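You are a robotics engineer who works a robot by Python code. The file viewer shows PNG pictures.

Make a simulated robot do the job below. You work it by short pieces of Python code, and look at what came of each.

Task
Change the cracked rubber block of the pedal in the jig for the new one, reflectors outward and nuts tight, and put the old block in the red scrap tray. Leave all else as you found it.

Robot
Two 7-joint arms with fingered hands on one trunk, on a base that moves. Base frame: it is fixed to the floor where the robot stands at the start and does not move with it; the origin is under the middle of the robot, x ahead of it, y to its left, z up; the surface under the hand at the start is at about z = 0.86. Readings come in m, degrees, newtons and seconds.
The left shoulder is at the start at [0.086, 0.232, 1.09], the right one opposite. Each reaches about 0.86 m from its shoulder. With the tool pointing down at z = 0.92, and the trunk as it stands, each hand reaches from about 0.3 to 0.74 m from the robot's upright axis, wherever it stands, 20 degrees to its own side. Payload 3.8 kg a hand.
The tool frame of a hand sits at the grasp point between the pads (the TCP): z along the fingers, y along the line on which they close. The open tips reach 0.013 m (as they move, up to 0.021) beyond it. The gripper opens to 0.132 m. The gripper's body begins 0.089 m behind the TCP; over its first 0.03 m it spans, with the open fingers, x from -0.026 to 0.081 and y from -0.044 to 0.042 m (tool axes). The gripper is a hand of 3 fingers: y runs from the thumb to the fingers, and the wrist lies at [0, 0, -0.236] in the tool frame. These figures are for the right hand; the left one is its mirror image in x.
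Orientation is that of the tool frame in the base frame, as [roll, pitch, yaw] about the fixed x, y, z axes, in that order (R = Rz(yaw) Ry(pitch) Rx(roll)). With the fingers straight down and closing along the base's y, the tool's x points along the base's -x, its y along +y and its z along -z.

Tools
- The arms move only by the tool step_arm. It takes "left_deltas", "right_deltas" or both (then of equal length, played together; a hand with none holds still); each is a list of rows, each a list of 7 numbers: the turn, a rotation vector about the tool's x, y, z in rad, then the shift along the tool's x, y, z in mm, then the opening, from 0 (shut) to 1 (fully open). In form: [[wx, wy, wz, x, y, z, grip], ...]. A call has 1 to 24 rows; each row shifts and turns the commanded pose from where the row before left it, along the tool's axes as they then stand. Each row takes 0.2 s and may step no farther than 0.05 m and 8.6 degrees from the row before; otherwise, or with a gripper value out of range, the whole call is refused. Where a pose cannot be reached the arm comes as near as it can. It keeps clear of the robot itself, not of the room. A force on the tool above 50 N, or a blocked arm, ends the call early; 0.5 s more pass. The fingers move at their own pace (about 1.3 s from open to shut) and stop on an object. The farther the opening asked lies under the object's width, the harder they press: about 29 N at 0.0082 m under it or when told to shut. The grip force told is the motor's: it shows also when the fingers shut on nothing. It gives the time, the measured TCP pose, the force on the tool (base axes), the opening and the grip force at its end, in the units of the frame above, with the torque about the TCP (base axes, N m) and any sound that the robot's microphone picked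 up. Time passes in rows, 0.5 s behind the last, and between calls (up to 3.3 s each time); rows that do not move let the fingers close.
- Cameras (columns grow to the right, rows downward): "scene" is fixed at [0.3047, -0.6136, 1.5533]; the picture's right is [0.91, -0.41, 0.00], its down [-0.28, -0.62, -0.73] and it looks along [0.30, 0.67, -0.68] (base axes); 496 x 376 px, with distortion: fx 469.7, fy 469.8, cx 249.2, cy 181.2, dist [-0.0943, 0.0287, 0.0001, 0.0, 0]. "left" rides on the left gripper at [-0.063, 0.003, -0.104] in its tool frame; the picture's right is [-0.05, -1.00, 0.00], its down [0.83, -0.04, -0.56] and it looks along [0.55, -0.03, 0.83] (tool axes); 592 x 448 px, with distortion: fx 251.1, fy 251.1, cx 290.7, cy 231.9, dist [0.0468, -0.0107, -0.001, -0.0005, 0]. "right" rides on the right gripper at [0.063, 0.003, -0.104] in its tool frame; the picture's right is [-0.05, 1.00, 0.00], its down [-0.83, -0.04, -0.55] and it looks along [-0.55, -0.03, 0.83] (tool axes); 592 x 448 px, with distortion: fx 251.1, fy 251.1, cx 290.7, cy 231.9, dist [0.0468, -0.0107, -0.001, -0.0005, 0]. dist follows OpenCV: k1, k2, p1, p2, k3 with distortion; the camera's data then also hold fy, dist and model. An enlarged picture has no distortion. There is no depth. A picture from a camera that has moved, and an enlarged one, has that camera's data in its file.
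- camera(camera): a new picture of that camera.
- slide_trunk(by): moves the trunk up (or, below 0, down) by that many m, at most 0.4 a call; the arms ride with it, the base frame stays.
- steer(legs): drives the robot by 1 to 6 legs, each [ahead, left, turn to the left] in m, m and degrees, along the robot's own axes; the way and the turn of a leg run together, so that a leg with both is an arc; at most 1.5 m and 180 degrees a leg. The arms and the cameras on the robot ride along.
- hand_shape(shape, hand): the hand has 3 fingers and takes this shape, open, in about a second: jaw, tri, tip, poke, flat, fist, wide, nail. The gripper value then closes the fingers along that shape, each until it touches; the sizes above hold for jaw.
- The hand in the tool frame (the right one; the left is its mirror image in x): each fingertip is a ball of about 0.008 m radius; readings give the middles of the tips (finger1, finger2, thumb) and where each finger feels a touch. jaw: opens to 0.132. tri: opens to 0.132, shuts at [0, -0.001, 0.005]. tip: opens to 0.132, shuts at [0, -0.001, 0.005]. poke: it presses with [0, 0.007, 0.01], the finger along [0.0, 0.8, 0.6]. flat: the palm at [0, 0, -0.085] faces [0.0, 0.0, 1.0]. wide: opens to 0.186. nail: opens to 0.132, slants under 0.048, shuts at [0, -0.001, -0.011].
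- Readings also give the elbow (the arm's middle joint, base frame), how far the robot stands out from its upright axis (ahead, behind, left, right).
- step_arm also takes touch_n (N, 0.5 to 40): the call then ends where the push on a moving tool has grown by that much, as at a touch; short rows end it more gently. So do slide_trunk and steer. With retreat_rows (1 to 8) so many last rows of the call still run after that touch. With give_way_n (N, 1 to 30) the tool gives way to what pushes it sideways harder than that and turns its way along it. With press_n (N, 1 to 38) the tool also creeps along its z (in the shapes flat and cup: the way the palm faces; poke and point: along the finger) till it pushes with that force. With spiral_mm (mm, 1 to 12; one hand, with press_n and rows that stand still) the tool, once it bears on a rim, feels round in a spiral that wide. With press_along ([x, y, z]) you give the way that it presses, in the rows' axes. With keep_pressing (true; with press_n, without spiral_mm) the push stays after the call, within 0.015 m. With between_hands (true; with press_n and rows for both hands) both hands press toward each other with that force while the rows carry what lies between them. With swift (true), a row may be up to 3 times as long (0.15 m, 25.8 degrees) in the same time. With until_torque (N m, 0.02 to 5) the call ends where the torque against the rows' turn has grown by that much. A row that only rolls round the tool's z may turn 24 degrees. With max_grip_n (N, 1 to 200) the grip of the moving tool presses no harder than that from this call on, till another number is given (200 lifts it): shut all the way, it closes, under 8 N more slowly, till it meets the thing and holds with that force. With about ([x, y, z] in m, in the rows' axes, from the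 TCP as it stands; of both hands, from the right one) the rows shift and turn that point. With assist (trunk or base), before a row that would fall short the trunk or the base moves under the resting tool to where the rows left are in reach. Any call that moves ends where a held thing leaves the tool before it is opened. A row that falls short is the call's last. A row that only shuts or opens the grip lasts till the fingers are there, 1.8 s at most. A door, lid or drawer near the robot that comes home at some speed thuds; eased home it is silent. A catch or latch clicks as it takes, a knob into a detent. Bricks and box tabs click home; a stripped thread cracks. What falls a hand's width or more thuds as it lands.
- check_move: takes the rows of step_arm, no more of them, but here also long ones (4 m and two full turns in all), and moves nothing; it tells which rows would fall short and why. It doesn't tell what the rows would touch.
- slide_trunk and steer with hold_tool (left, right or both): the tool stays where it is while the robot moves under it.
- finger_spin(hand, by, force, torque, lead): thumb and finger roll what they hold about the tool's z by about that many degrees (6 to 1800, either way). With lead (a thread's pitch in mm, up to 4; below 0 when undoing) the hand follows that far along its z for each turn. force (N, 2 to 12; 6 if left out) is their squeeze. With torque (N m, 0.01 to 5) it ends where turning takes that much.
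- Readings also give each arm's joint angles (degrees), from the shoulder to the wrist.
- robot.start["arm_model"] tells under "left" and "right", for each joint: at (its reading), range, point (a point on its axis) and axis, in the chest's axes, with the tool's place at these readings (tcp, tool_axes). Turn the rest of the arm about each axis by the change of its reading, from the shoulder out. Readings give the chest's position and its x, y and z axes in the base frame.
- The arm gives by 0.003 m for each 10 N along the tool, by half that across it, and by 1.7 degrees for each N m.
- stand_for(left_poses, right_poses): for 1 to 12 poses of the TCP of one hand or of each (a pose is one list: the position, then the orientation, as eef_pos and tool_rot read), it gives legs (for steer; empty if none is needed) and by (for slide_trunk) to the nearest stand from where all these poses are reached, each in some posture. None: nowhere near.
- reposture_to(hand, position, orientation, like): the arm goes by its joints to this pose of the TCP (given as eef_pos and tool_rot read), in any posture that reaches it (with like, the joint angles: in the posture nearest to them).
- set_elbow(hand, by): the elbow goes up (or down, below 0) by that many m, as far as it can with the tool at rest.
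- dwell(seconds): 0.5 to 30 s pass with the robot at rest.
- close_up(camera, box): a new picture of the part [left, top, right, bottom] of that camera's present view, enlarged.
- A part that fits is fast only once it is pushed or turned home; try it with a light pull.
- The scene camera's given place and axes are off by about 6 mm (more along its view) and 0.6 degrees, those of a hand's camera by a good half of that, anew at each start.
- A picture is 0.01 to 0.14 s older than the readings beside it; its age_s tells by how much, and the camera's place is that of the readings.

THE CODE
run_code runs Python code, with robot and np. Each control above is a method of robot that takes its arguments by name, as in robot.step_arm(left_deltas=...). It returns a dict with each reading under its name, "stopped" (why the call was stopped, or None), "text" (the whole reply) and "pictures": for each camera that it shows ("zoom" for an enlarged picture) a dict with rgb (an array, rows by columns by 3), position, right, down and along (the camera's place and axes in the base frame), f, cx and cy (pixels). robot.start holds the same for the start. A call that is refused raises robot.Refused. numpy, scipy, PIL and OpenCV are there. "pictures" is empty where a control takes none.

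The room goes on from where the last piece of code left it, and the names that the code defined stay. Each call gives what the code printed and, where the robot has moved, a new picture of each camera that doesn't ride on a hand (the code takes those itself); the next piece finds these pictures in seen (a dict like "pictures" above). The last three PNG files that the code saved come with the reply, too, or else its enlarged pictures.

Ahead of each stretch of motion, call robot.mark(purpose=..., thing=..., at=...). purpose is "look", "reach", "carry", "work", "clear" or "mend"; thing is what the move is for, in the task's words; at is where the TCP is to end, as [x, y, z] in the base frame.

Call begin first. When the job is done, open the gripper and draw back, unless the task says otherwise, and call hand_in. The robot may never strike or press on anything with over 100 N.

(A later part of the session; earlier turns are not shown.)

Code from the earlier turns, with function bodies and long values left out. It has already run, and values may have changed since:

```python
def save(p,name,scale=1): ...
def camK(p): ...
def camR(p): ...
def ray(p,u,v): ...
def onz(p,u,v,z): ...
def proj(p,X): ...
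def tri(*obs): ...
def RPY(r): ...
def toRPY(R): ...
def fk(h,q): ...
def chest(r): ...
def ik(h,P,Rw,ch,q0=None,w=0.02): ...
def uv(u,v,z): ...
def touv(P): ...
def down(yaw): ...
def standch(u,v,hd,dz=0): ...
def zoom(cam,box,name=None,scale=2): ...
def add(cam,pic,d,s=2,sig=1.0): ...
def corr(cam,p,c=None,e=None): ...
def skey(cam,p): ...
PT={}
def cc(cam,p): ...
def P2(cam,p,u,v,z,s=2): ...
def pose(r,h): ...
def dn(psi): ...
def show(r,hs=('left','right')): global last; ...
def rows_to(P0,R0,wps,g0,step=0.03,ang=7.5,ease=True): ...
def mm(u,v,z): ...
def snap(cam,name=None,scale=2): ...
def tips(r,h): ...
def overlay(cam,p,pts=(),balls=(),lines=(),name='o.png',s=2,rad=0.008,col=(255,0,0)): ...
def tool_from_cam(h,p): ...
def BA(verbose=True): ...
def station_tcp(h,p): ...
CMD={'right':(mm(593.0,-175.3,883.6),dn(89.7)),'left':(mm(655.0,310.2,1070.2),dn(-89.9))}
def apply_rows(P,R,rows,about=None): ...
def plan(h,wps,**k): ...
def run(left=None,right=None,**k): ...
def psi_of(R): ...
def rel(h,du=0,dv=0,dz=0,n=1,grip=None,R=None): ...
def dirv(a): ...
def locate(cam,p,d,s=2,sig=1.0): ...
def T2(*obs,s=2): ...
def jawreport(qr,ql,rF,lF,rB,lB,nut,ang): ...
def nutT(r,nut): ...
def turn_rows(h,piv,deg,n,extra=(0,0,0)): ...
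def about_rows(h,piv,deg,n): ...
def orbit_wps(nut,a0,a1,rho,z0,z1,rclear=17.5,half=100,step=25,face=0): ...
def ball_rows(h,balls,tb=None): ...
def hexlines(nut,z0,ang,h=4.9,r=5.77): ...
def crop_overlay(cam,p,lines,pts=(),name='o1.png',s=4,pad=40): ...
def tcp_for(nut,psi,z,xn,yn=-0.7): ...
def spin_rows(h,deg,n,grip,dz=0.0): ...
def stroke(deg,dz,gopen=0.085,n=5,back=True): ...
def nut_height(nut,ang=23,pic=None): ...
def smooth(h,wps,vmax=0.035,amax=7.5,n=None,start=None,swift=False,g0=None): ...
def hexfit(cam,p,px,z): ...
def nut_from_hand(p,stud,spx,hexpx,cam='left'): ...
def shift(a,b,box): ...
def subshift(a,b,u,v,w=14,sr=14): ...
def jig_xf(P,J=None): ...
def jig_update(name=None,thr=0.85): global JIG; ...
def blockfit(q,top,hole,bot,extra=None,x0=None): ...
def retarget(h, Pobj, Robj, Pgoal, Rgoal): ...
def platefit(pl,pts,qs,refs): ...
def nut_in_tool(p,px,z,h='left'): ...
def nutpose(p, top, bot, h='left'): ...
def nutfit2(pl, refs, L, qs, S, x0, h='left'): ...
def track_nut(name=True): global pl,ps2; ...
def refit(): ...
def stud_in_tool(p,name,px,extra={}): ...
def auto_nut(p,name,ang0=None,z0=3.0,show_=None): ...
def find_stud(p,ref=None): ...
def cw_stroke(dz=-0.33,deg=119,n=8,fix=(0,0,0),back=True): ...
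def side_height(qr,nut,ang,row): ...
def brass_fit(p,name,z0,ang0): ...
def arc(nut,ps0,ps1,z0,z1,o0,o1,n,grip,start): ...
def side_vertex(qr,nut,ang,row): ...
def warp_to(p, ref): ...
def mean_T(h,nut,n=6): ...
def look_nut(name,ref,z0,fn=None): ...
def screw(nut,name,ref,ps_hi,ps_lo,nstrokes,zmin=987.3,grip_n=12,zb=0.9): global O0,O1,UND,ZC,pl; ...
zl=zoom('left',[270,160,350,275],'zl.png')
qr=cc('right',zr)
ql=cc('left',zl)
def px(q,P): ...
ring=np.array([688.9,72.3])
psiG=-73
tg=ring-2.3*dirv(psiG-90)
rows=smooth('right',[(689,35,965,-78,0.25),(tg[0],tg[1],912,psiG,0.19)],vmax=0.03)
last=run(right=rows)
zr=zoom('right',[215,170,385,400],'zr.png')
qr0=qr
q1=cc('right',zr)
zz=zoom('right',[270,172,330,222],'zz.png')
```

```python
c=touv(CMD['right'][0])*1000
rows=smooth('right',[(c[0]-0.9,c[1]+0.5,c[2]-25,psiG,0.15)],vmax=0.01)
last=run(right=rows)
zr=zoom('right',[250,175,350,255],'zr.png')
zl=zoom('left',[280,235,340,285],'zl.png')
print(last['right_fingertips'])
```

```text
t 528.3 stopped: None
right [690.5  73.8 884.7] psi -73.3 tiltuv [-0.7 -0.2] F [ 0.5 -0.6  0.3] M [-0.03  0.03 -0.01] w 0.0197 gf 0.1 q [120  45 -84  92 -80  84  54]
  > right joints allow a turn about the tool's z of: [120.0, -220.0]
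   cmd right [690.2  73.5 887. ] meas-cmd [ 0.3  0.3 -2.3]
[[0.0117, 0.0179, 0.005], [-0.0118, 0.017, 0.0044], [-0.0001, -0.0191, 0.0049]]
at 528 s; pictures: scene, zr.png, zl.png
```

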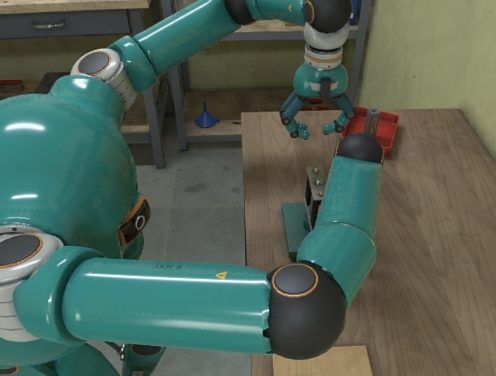

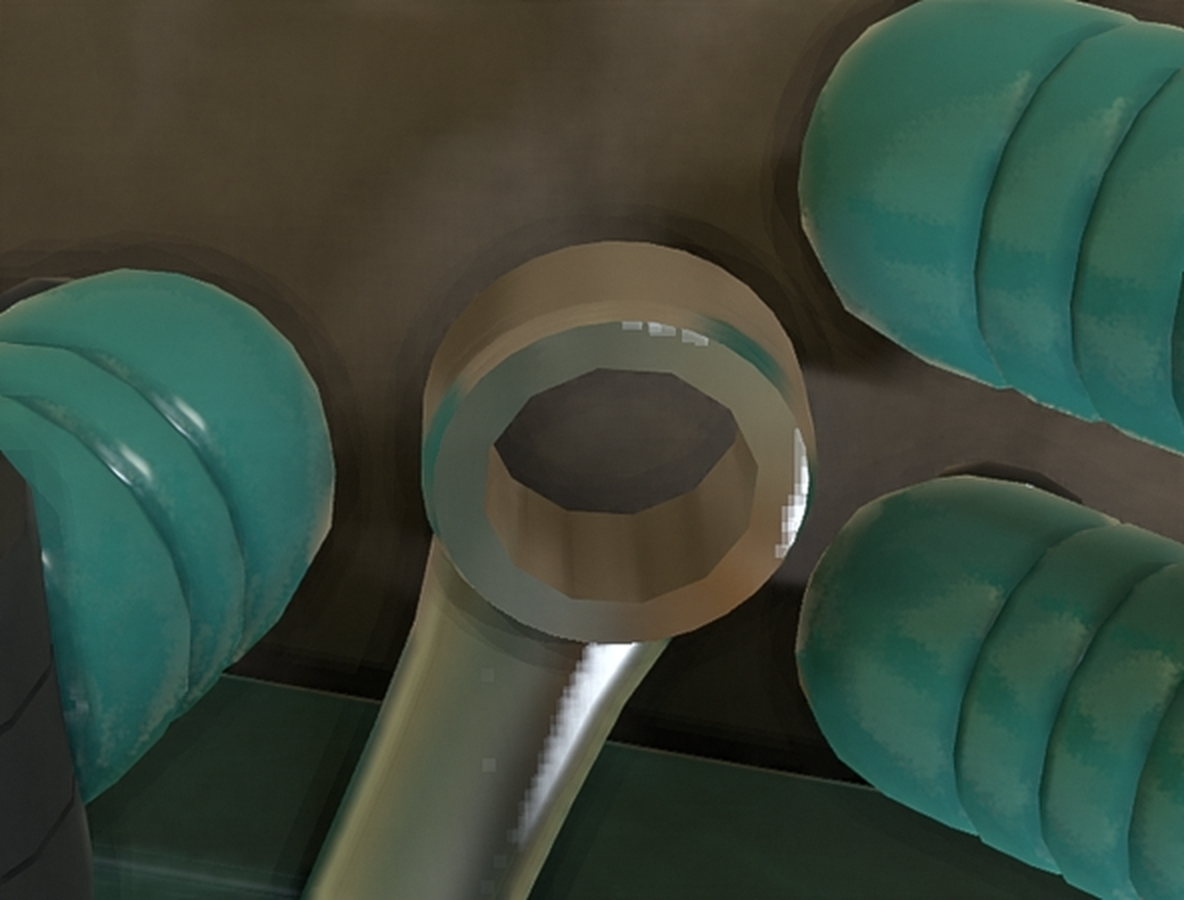

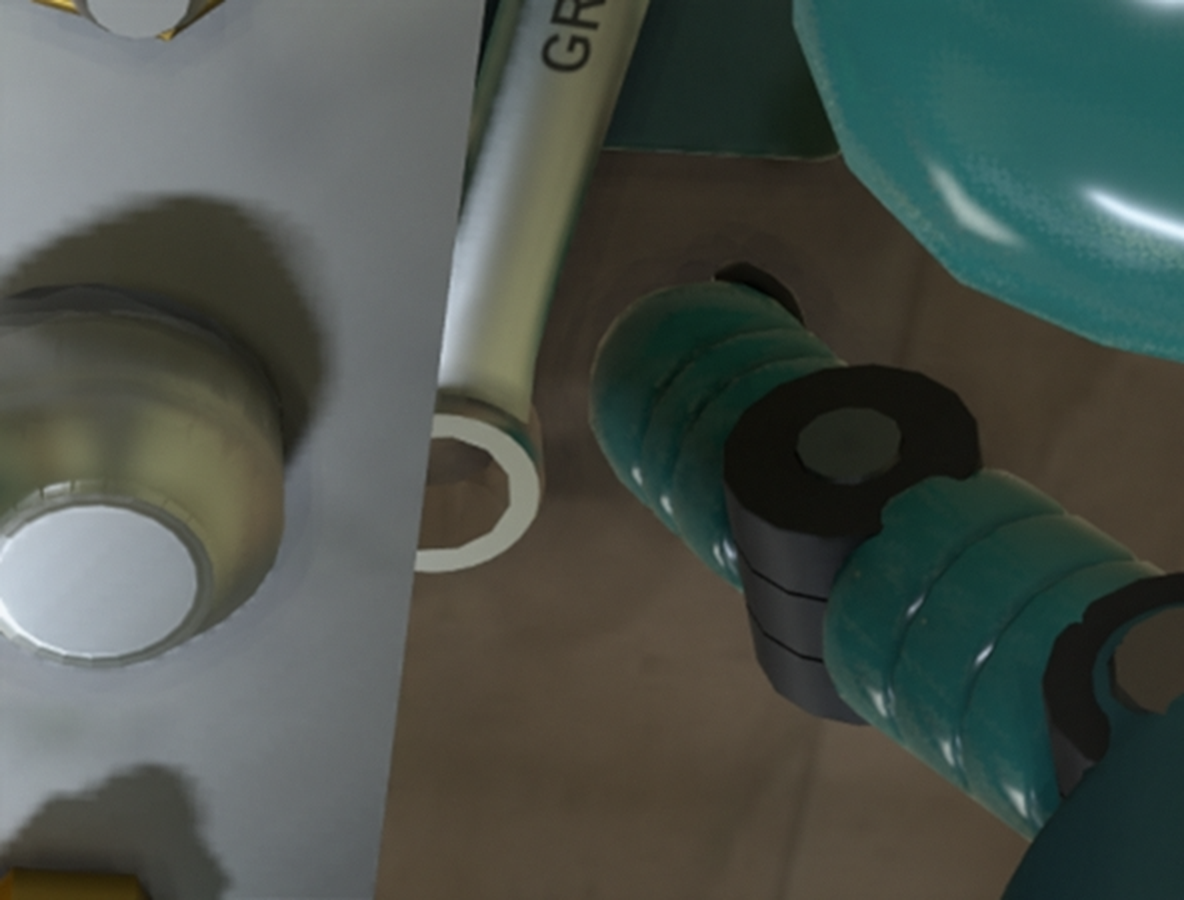

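```python
q2=cc('right',zr);ql2=cc('left',zl)
Pt,Rt=tool_from_cam('right',corr('right',zr,np.zeros(6)))
def intool(X): return (Rt.T@(X-Pt)*1000).round(2)
X,e=T2((q2,622,483),(ql2,436,492));print(X,e,intool(mm(*X)))
# ring diameter from apparent width
def diam(q,a,b,z):
    return np.linalg.norm(onz(q,(a[0]+.5)/2-.5,(a[1]+.5)/2-.5,z)-onz(q,(b[0]+.5)/2-.5,(b[1]+.5)/2-.5,z))*1000
qz=cc('right',zz)
for z in (.882,.884,.886,.888):
    print(z,'d1',diam(qz,(331,470),(864,470),z-.001).round(2),'d2',diam(q2,(422,470),(817,470),z-.001).round(2),'c1',P2('right',zz,600,492,z).round(1),'c2',P2('right',zr,622,483,z).round(1),intool(mm(*P2('right',zr,622,483,z))))
th=Pt+Rt@np.array([0,-0.0185,0.0045]);print('thumb pred left',px(ql2,[th]),'right',px(q2,[th]))
for f in ([0.012,0.0175,0.0047],[-0.012,0.0175,0.0047]): print(px(q2,[Pt+Rt@np.array(f)]))
```

```text
[688.3206  71.4836 885.9462] [0.24, 0.24] [ 0.79  2.5  -1.04]
0.882 d1 16.93 d2 17.18 c1 [687.9  72.2 882. ] c2 [687.8  73.8 882. ] [-1.54  2.33  2.91]
0.884 d1 16.67 d2 16.86 c1 [688.2  71.3 884. ] c2 [688.2  72.6 884. ] [-0.35  2.29  0.91]
0.886 d1 16.41 d2 16.54 c1 [688.5  70.3 886. ] c2 [688.6  71.5 886. ] [ 0.84  2.25 -1.09]
0.888 d1 16.15 d2 16.21 c1 [688.9  69.4 888. ] c2 [689.   70.4 888. ] [ 2.03  2.22 -3.09]
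thumb pred left [[707.8 389.6]] right [[142.2 455.3]]
[[982.3 159.3]]
[[959.9 645.5]]
at 528 s; pictures: none, as the robot has not moved
```

```python
last=run(right=rel('right',0,-0.5,2.2,2,grip=0.15)+rel('right',grip=0.0,n=1)+rel('right',grip=0.0,n=3),max_grip_n=4)
print(last['right_fingertips'],[l for l in last['text'].split('\n') if 'touch' in l or 'feel' in l])
zr=zoom('right',[250,175,350,255],'zr.png')
zr2=zoom('right',[195,170,375,370],'zr2.png')
```

```text
t 530.0 stopped: None
right [690.6  73.  888.2] psi -73.3 tiltuv [-0.6 -0.2] F [ 1.3  0.1 -0.3] M [ 0.01 -0.02 -0.02] w 0.0074 gf 3.9 q [120  45 -84  92 -80  84  54]
  > left_mean force: [-0.02, -0.29, -0.27]
  > right_mean force: [0.11, 0.43, 0.29]
  > right_touch: [[0.0073, 0.0053, 0.0046], [-0.0069, 0.0085, 0.0054], [-0.0028, -0.0049, 0.0044]]
  > right joints allow a turn about the tool's z of: [120.0, -220.0]
   cmd right [690.2  73.  889.2] meas-cmd [ 0.4  0.  -1. ]
[[0.0123, 0.012, 0.0047], [-0.0124, 0.0135, 0.0055], [-0.0004, -0.012, 0.0035]] ['right_touch: [[0.0073, 0.0053, 0.0046], [-0.0069, 0.0085, 0.0054], [-0.0028, -0.0049, 0.0044]]']
at 530 s; pictures: scene, zr.png, zr2.png
```

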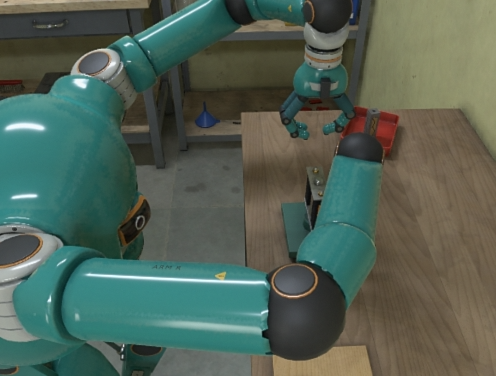

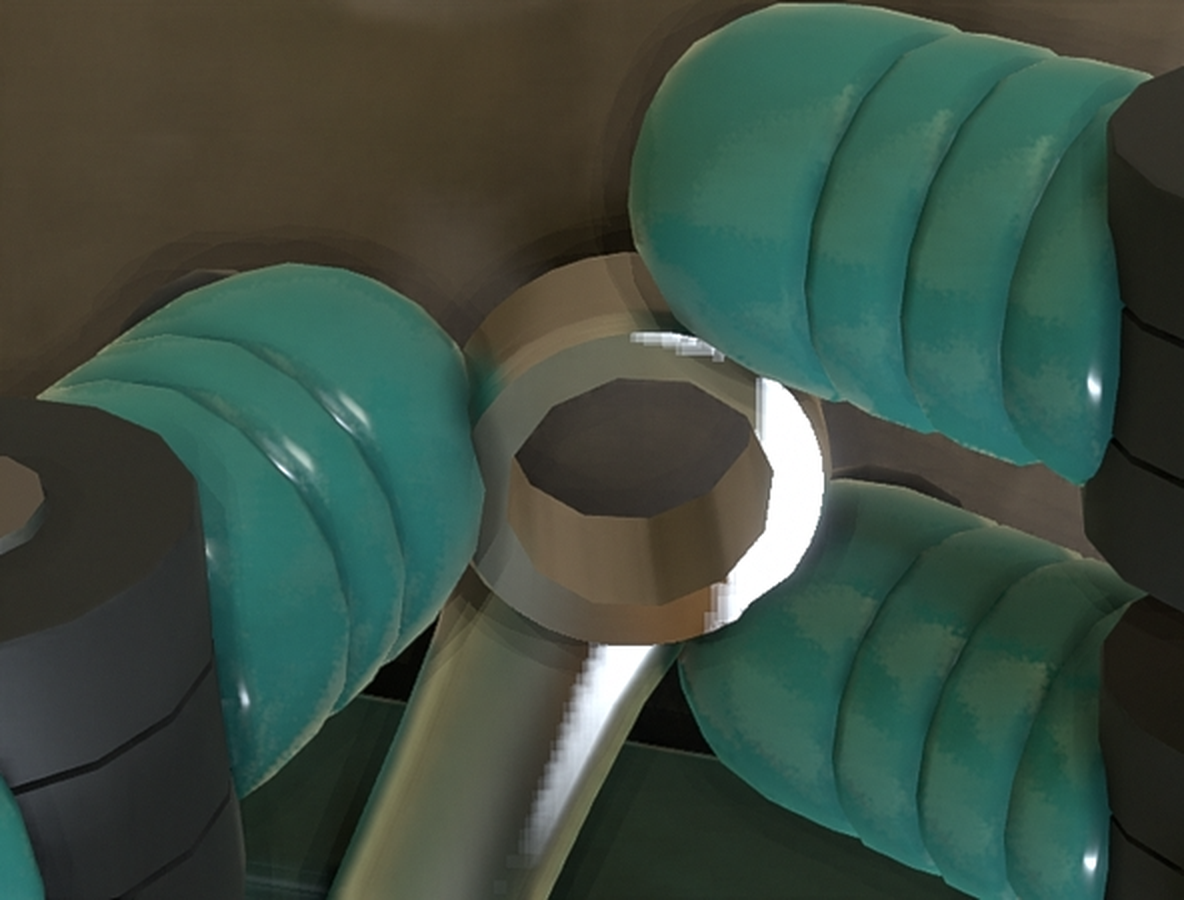

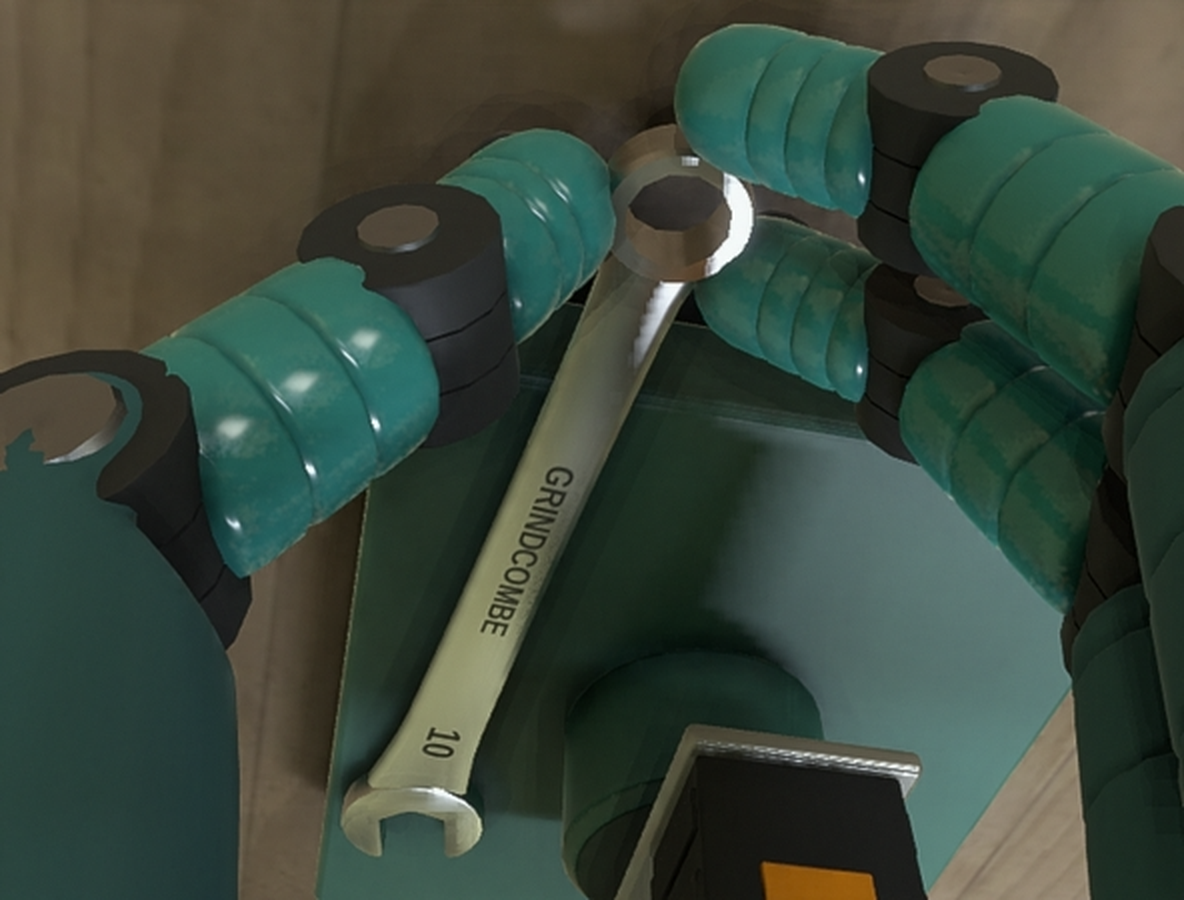

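```python
robot.mark(purpose='carry',thing='spanner',at=[float(x) for x in mm(706,15,998)])
zr_b=zr2
last=run(right=rel('right',n=3,grip=0.0)+rel('right',0,0,7,3,grip=0.0),max_grip_n=18)
print(last['right_fingertips'])
zr2=zoom('right',[195,170,375,370],'zr2.png')
zl=zoom('left',[270,160,350,275],'zl.png')
for nm,(u,v) in dict(ring=(682,225),G=(550,490),ten=(440,742),head=(412,820)).items(): print(nm,subshift(zr_b,zr2,u,v))
```

```text
t 531.6 stopped: None
right [692.4  71.9 892.7] psi -73.3 tiltuv [-0.7 -0.2] F [ 1.1 -0.3 -0.3] M [-0.01 -0.04 -0.04] w 0.0061 gf 12.3 q [120  46 -83  92 -79  85  54]
  > right_touch: [[0.007, 0.0046, 0.0052], [-0.0085, 0.0088, 0.0052], [-0.002, -0.0038, 0.0047]]
  > right joints allow a turn about the tool's z of: [120.0, -220.0]
   cmd right [690.2  73.  896.2] meas-cmd [ 2.2 -1.1 -3.5]
[[0.0115, 0.0091, 0.0036], [-0.0122, 0.012, 0.0054], [-0.0007, -0.01, 0.0043]]
ring (array([6.4966, 2.5575], dtype=float32), 0.8839005827903748)
G (array([28, 24]), 0.3025716543197632)
ten (array([10.0252, 14.2802], dtype=float32), 0.3235154151916504)
head (array([28, 16]), 0.5530387759208679)
at 532 s; pictures: scene, zr2.png, zl.png
```

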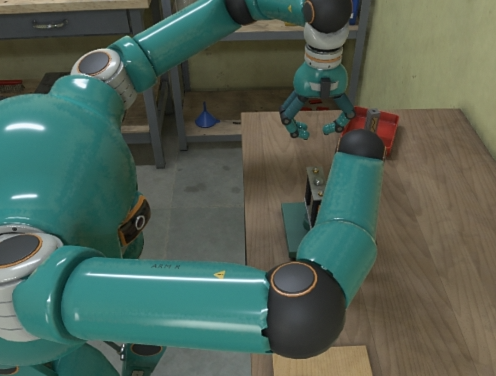

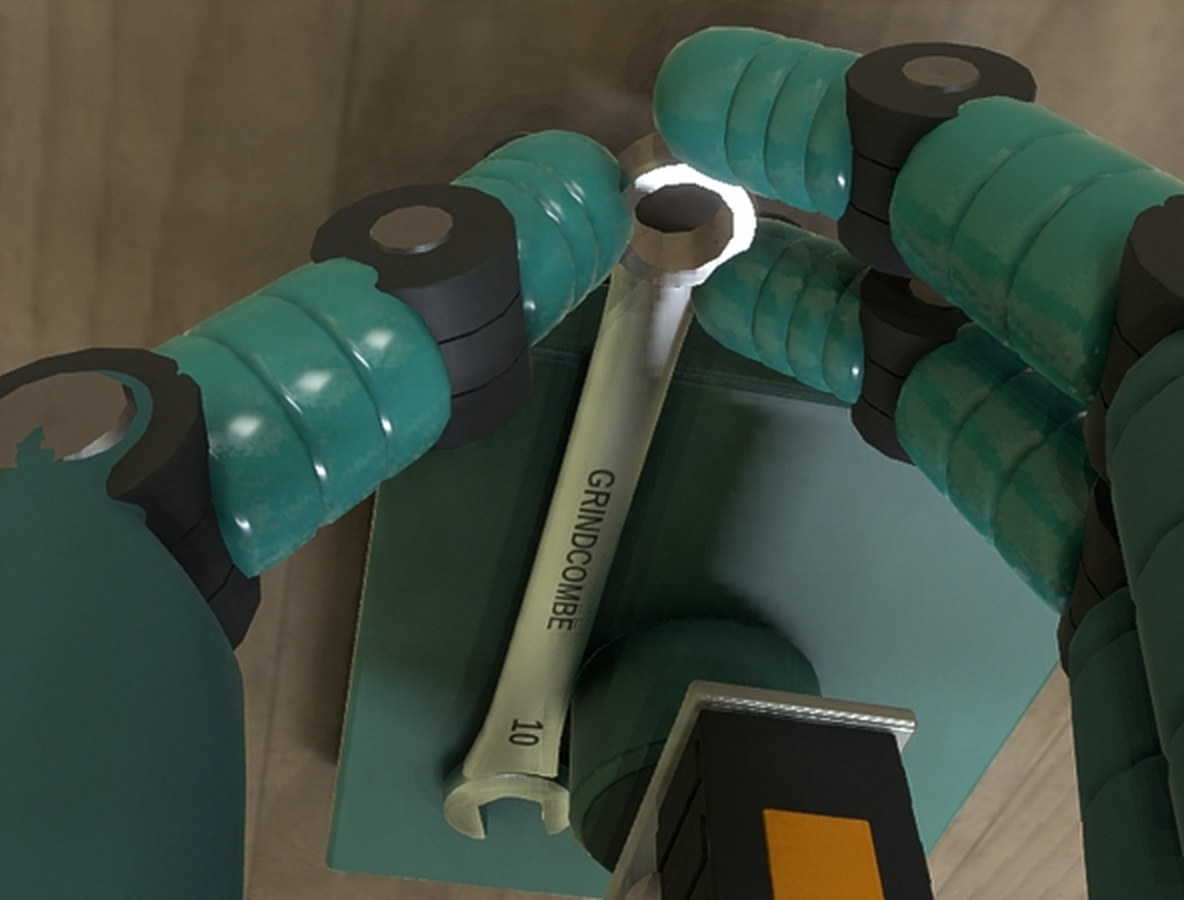

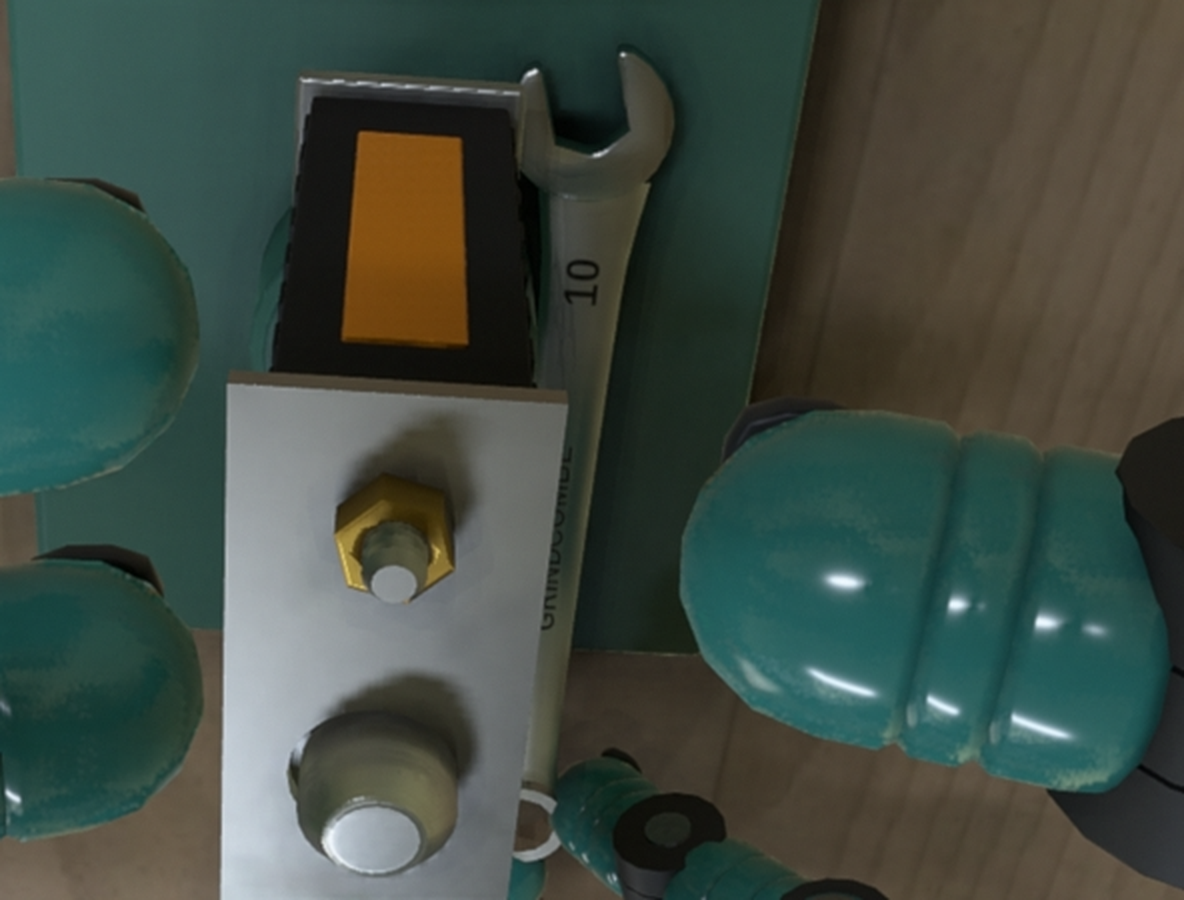

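```python
q2=cc('right',zr2);ql2=cc('left',zl)
a=T2((q2,483,803),(ql2,628,130));b=T2((q2,538,801),(ql2,556,148));c=T2((q2,686,222),(ql2,522,825));print(a,b,c)
m=(a[0]+b[0])/2;d=m-c[0];print(d,np.degrees(np.arctan2(d[1],d[0])),np.degrees(np.arctan2(d[2],np.hypot(*d[:2]))))
print(last['text'])
zr=zoom('right',[250,175,350,255],'zr.png')
zh=zoom('right',[230,315,300,370],'zh.png')
```

```text
(array([688.421 , 193.4216, 886.2862]), [0.08, 0.08]) (array([679.2551, 190.1688, 886.611 ]), [0.29, 0.29]) (array([687.0997,  72.0251, 892.8597]), [0.17, 0.17])
[ -3.2616 119.7701  -6.4111] 91.55991531306118 -3.0628736887361017
t: 531.6
left_eef_pos: [0.7001, -0.036, 1.0431]
left_tool_rot: [-179.9, -0.2, -110.5]
left_ft_force: [0.2, 0.0, 0.9]
left_moment: [-0.01, -0.03, 0.05]
left_gripper_width: 0.0242
left_finger_force: 0.1
left_shape: nail
left_fingertips: [[-0.0118, 0.021, -0.0109], [0.0128, 0.0208, -0.0107], [0.0003, -0.0214, -0.0118]]
left_joint angles: [123.4, 60.9, -65.2, 99.3, -71.1, 104.5, 72.6]
left_elbow: [0.6863, 0.2486, 1.1957]
right_eef_pos: [0.6665, -0.2009, 0.8927]
right_tool_rot: [179.3, 0.0, -96.0]
right_ft_force: [0.9, -0.7, -0.3]
right_moment: [-0.02, -0.03, -0.04]
right_gripper_width: 0.0061
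right_finger_force: 12.3
right_shape: tri
right_fingertips: [[0.0115, 0.0091, 0.0036], [-0.0122, 0.012, 0.0054], [-0.0007, -0.01, 0.0043]]
right_touch: [[0.007, 0.0046, 0.0052], [-0.0085, 0.0088, 0.0052], [-0.002, -0.0038, 0.0047]]
right_joint angles: [120.1, 45.5, -83.4, 91.6, -79.0, 84.6, 54.2]
right_elbow: [0.4532, -0.4015, 1.1563]
right joints allow a turn about the tool's z of: [120.0, -220.0]
trunk travel left (down, up): [-0.391, 0.091]
robot x, y, heading: [0.211, 0.0377, -23.2]
stands out: [0.571, 0.28, 0.451, 0.375]
chest position: [0.2444, 0.0219, 1.0877]
chest axes: [[0.8308, -0.356, -0.4278], [0.3939, 0.9192, 0.0], [0.3933, -0.1685, 0.9039]]
at 532 s; pictures: zr.png, zh.png
```

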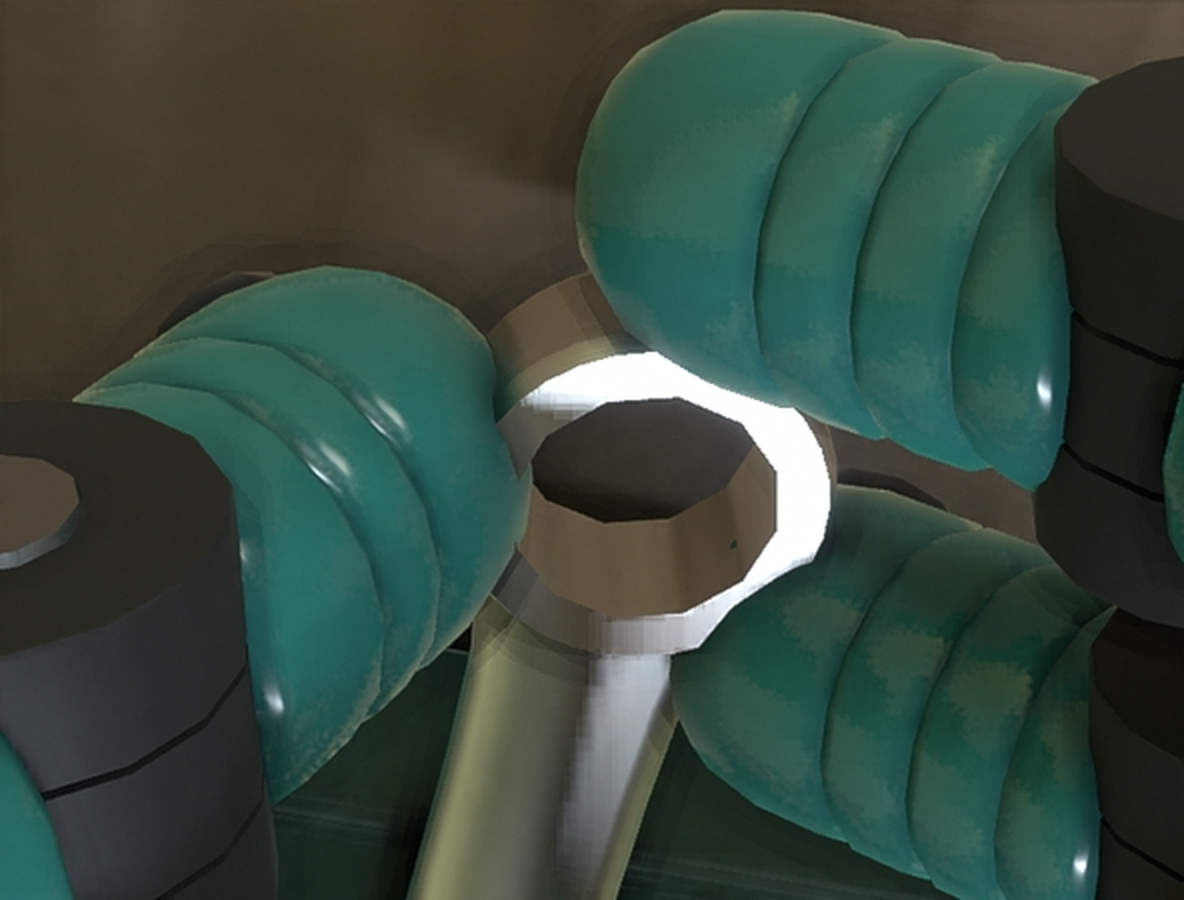

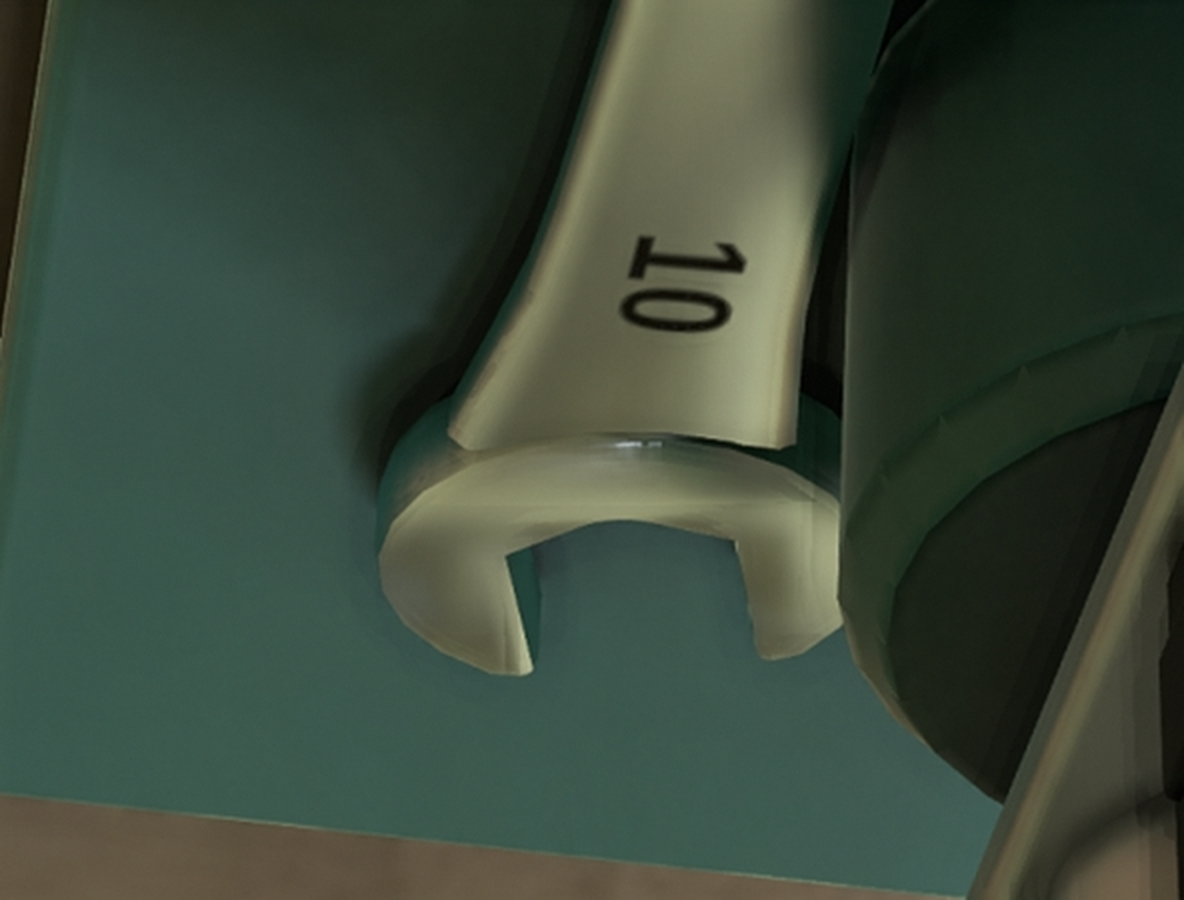

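```python
zr_b=zr2;zh_b=zh
last=run(right=rel('right',5,-3,11,4,grip=0.0))
print(last['right_fingertips'])
zh=zoom('right',[230,315,300,370],'zh.png')
zr2=zoom('right',[195,170,375,370],'zr2.png')
zl=zoom('left',[270,160,350,275],'zl.png')
print(subshift(zh_b,zh,690,290))
```

```text
t 532.7 stopped: None
right [694.2  68.7 904.6] psi -73.2 tiltuv [-0.6 -0.2] F [ 0.  -0.1 -0.8] M [-0.03 -0.01 -0.05] w 0.0062 gf 12.8 q [121  46 -83  91 -78  86  53]
  > right_touch: [[0.0066, 0.0048, 0.0055], [-0.0077, 0.0079, 0.005], [-0.0015, -0.0045, 0.0036]]
  > right joints allow a turn about the tool's z of: [120.0, -220.0]
   cmd right [695.2  70.  907.2] meas-cmd [-1.  -1.3 -2.6]
[[0.0115, 0.0091, 0.0036], [-0.0122, 0.012, 0.0054], [-0.0007, -0.01, 0.0043]]
(array([-22.9547,  19.8295], dtype=float32), 0.5218217372894287)
at 533 s; pictures: scene, zh.png, zr2.png, zl.png
```

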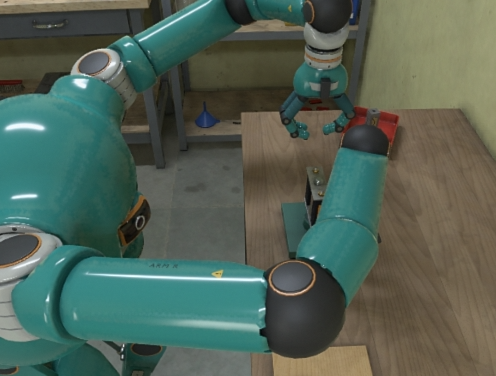

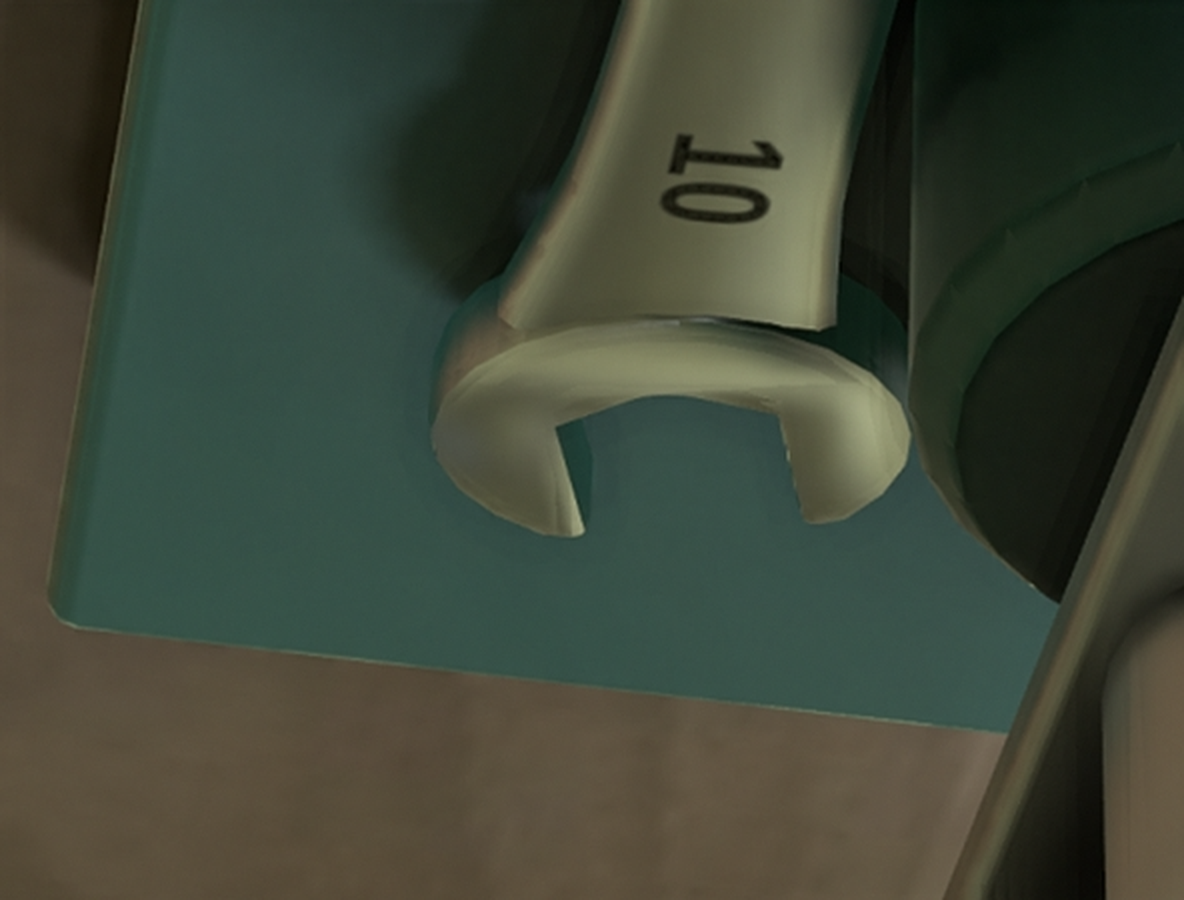

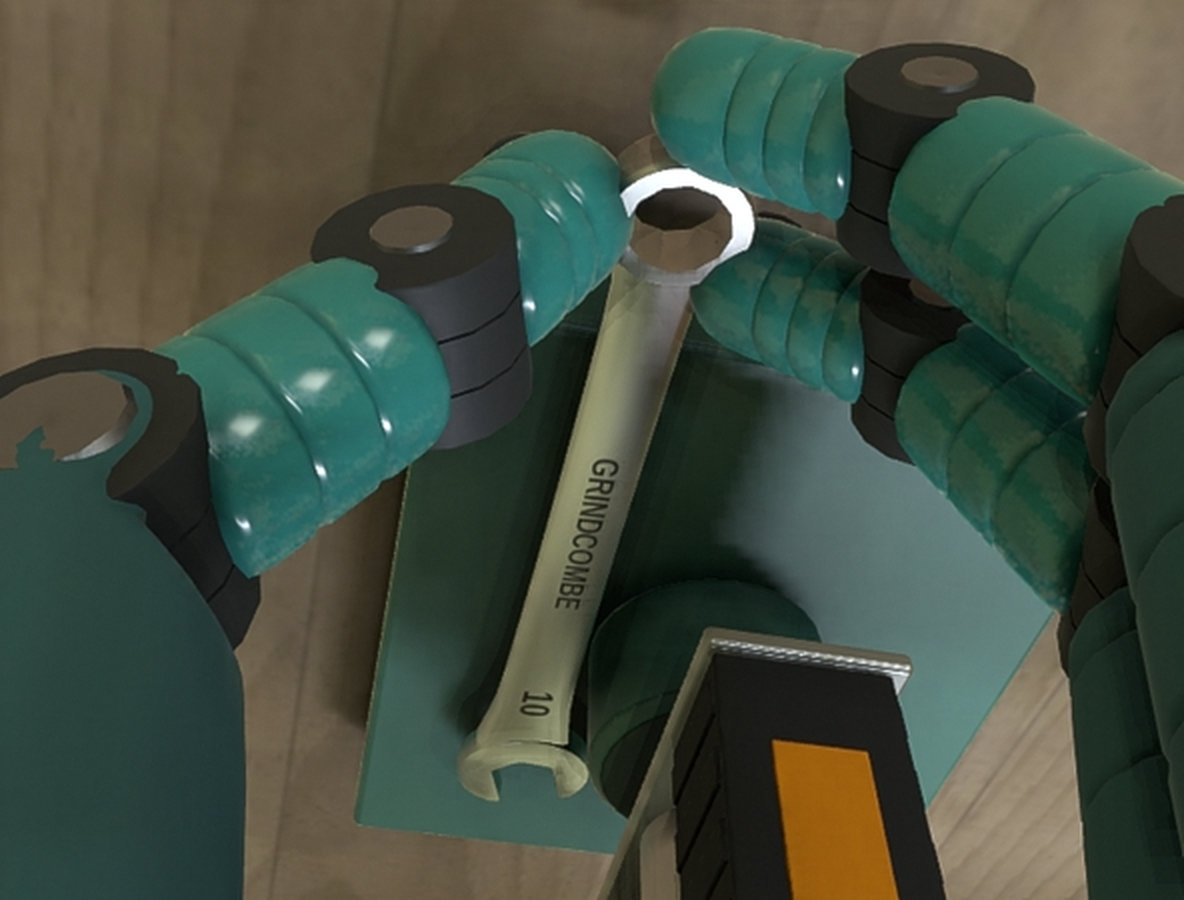

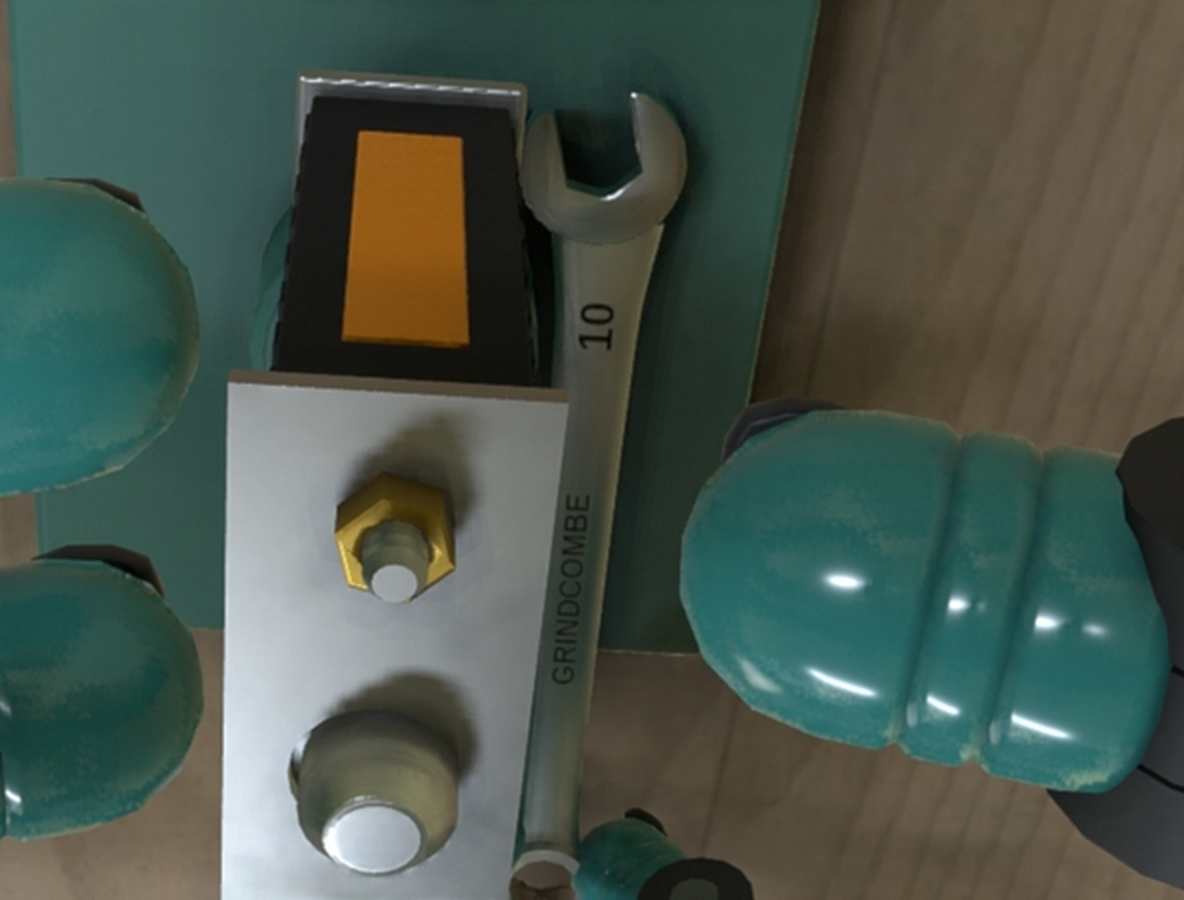

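```python
q2=cc('right',zr2);ql2=cc('left',zl)
a=T2((q2,495,768),(ql2,640,172));b=T2((q2,553,765),(ql2,568,187));c=T2((q2,686,225),(ql2,545,878));print(a,b,c)
m=(a[0]+b[0])/2;d=m-c[0];print(d,np.degrees(np.arctan2(d[1],d[0])),np.degrees(np.arctan2(d[2],np.hypot(*d[:2]))))
zr=zoom('right',[250,175,350,255],'zr.png')
print(zr['age_s'] if 'age_s' in zr else zr.keys())
```

```text
(array([690.2953, 188.9211, 889.8252]), [0.15, 0.15]) (array([680.7   , 185.8483, 889.7802]), [0.22, 0.22]) (array([690.4826,  68.2989, 901.6109]), [0.66, 0.66])
[ -4.9849 119.0858 -11.8082] 92.39700725684688 -5.657841928078351
0.085
at 533 s; pictures: zr.png
```

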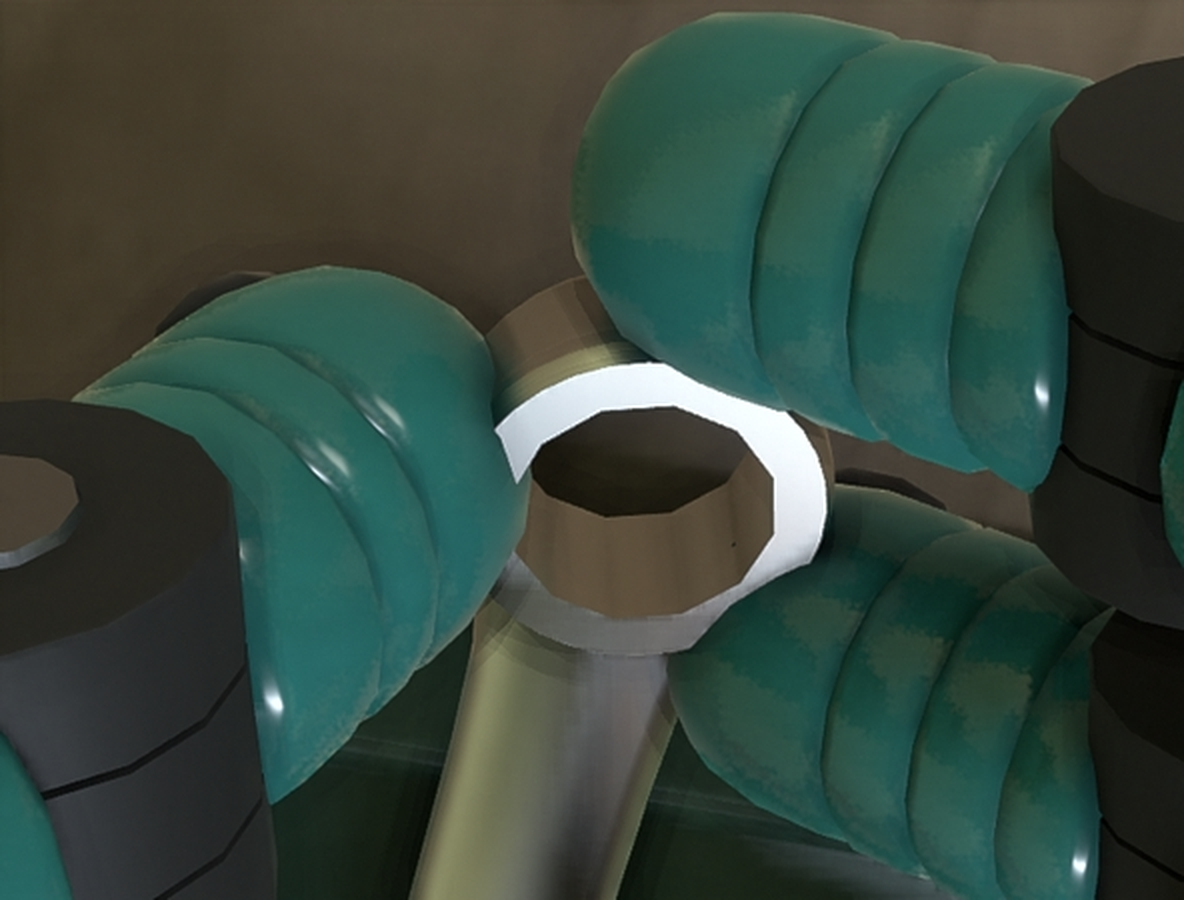

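```python
zh_b=zoom('right',[230,305,300,360])
out=[]
for i in range(3):
    last=robot.dwell(seconds=0.7)
    zh=zoom('right',[230,305,300,360])
    print(last['t'],last['right_finger_force'],last['right_gripper_width'],subshift(zh_b,zh,720,340))
save(zh_b,'a.png',2);save(zh,'b.png',2)
```

```text
533.4 12.5 0.0062 (array([ 4.0588, -0.4723], dtype=float32), 0.982819676399231)
534.1 13.0 0.0062 (array([-5.7337, -1.5484], dtype=float32), 0.9815402626991272)
534.8 12.4 0.0062 (array([ 3.5672, -0.3497], dtype=float32), 0.9864214658737183)
at 535 s; pictures: scene, a.png, b.png
```

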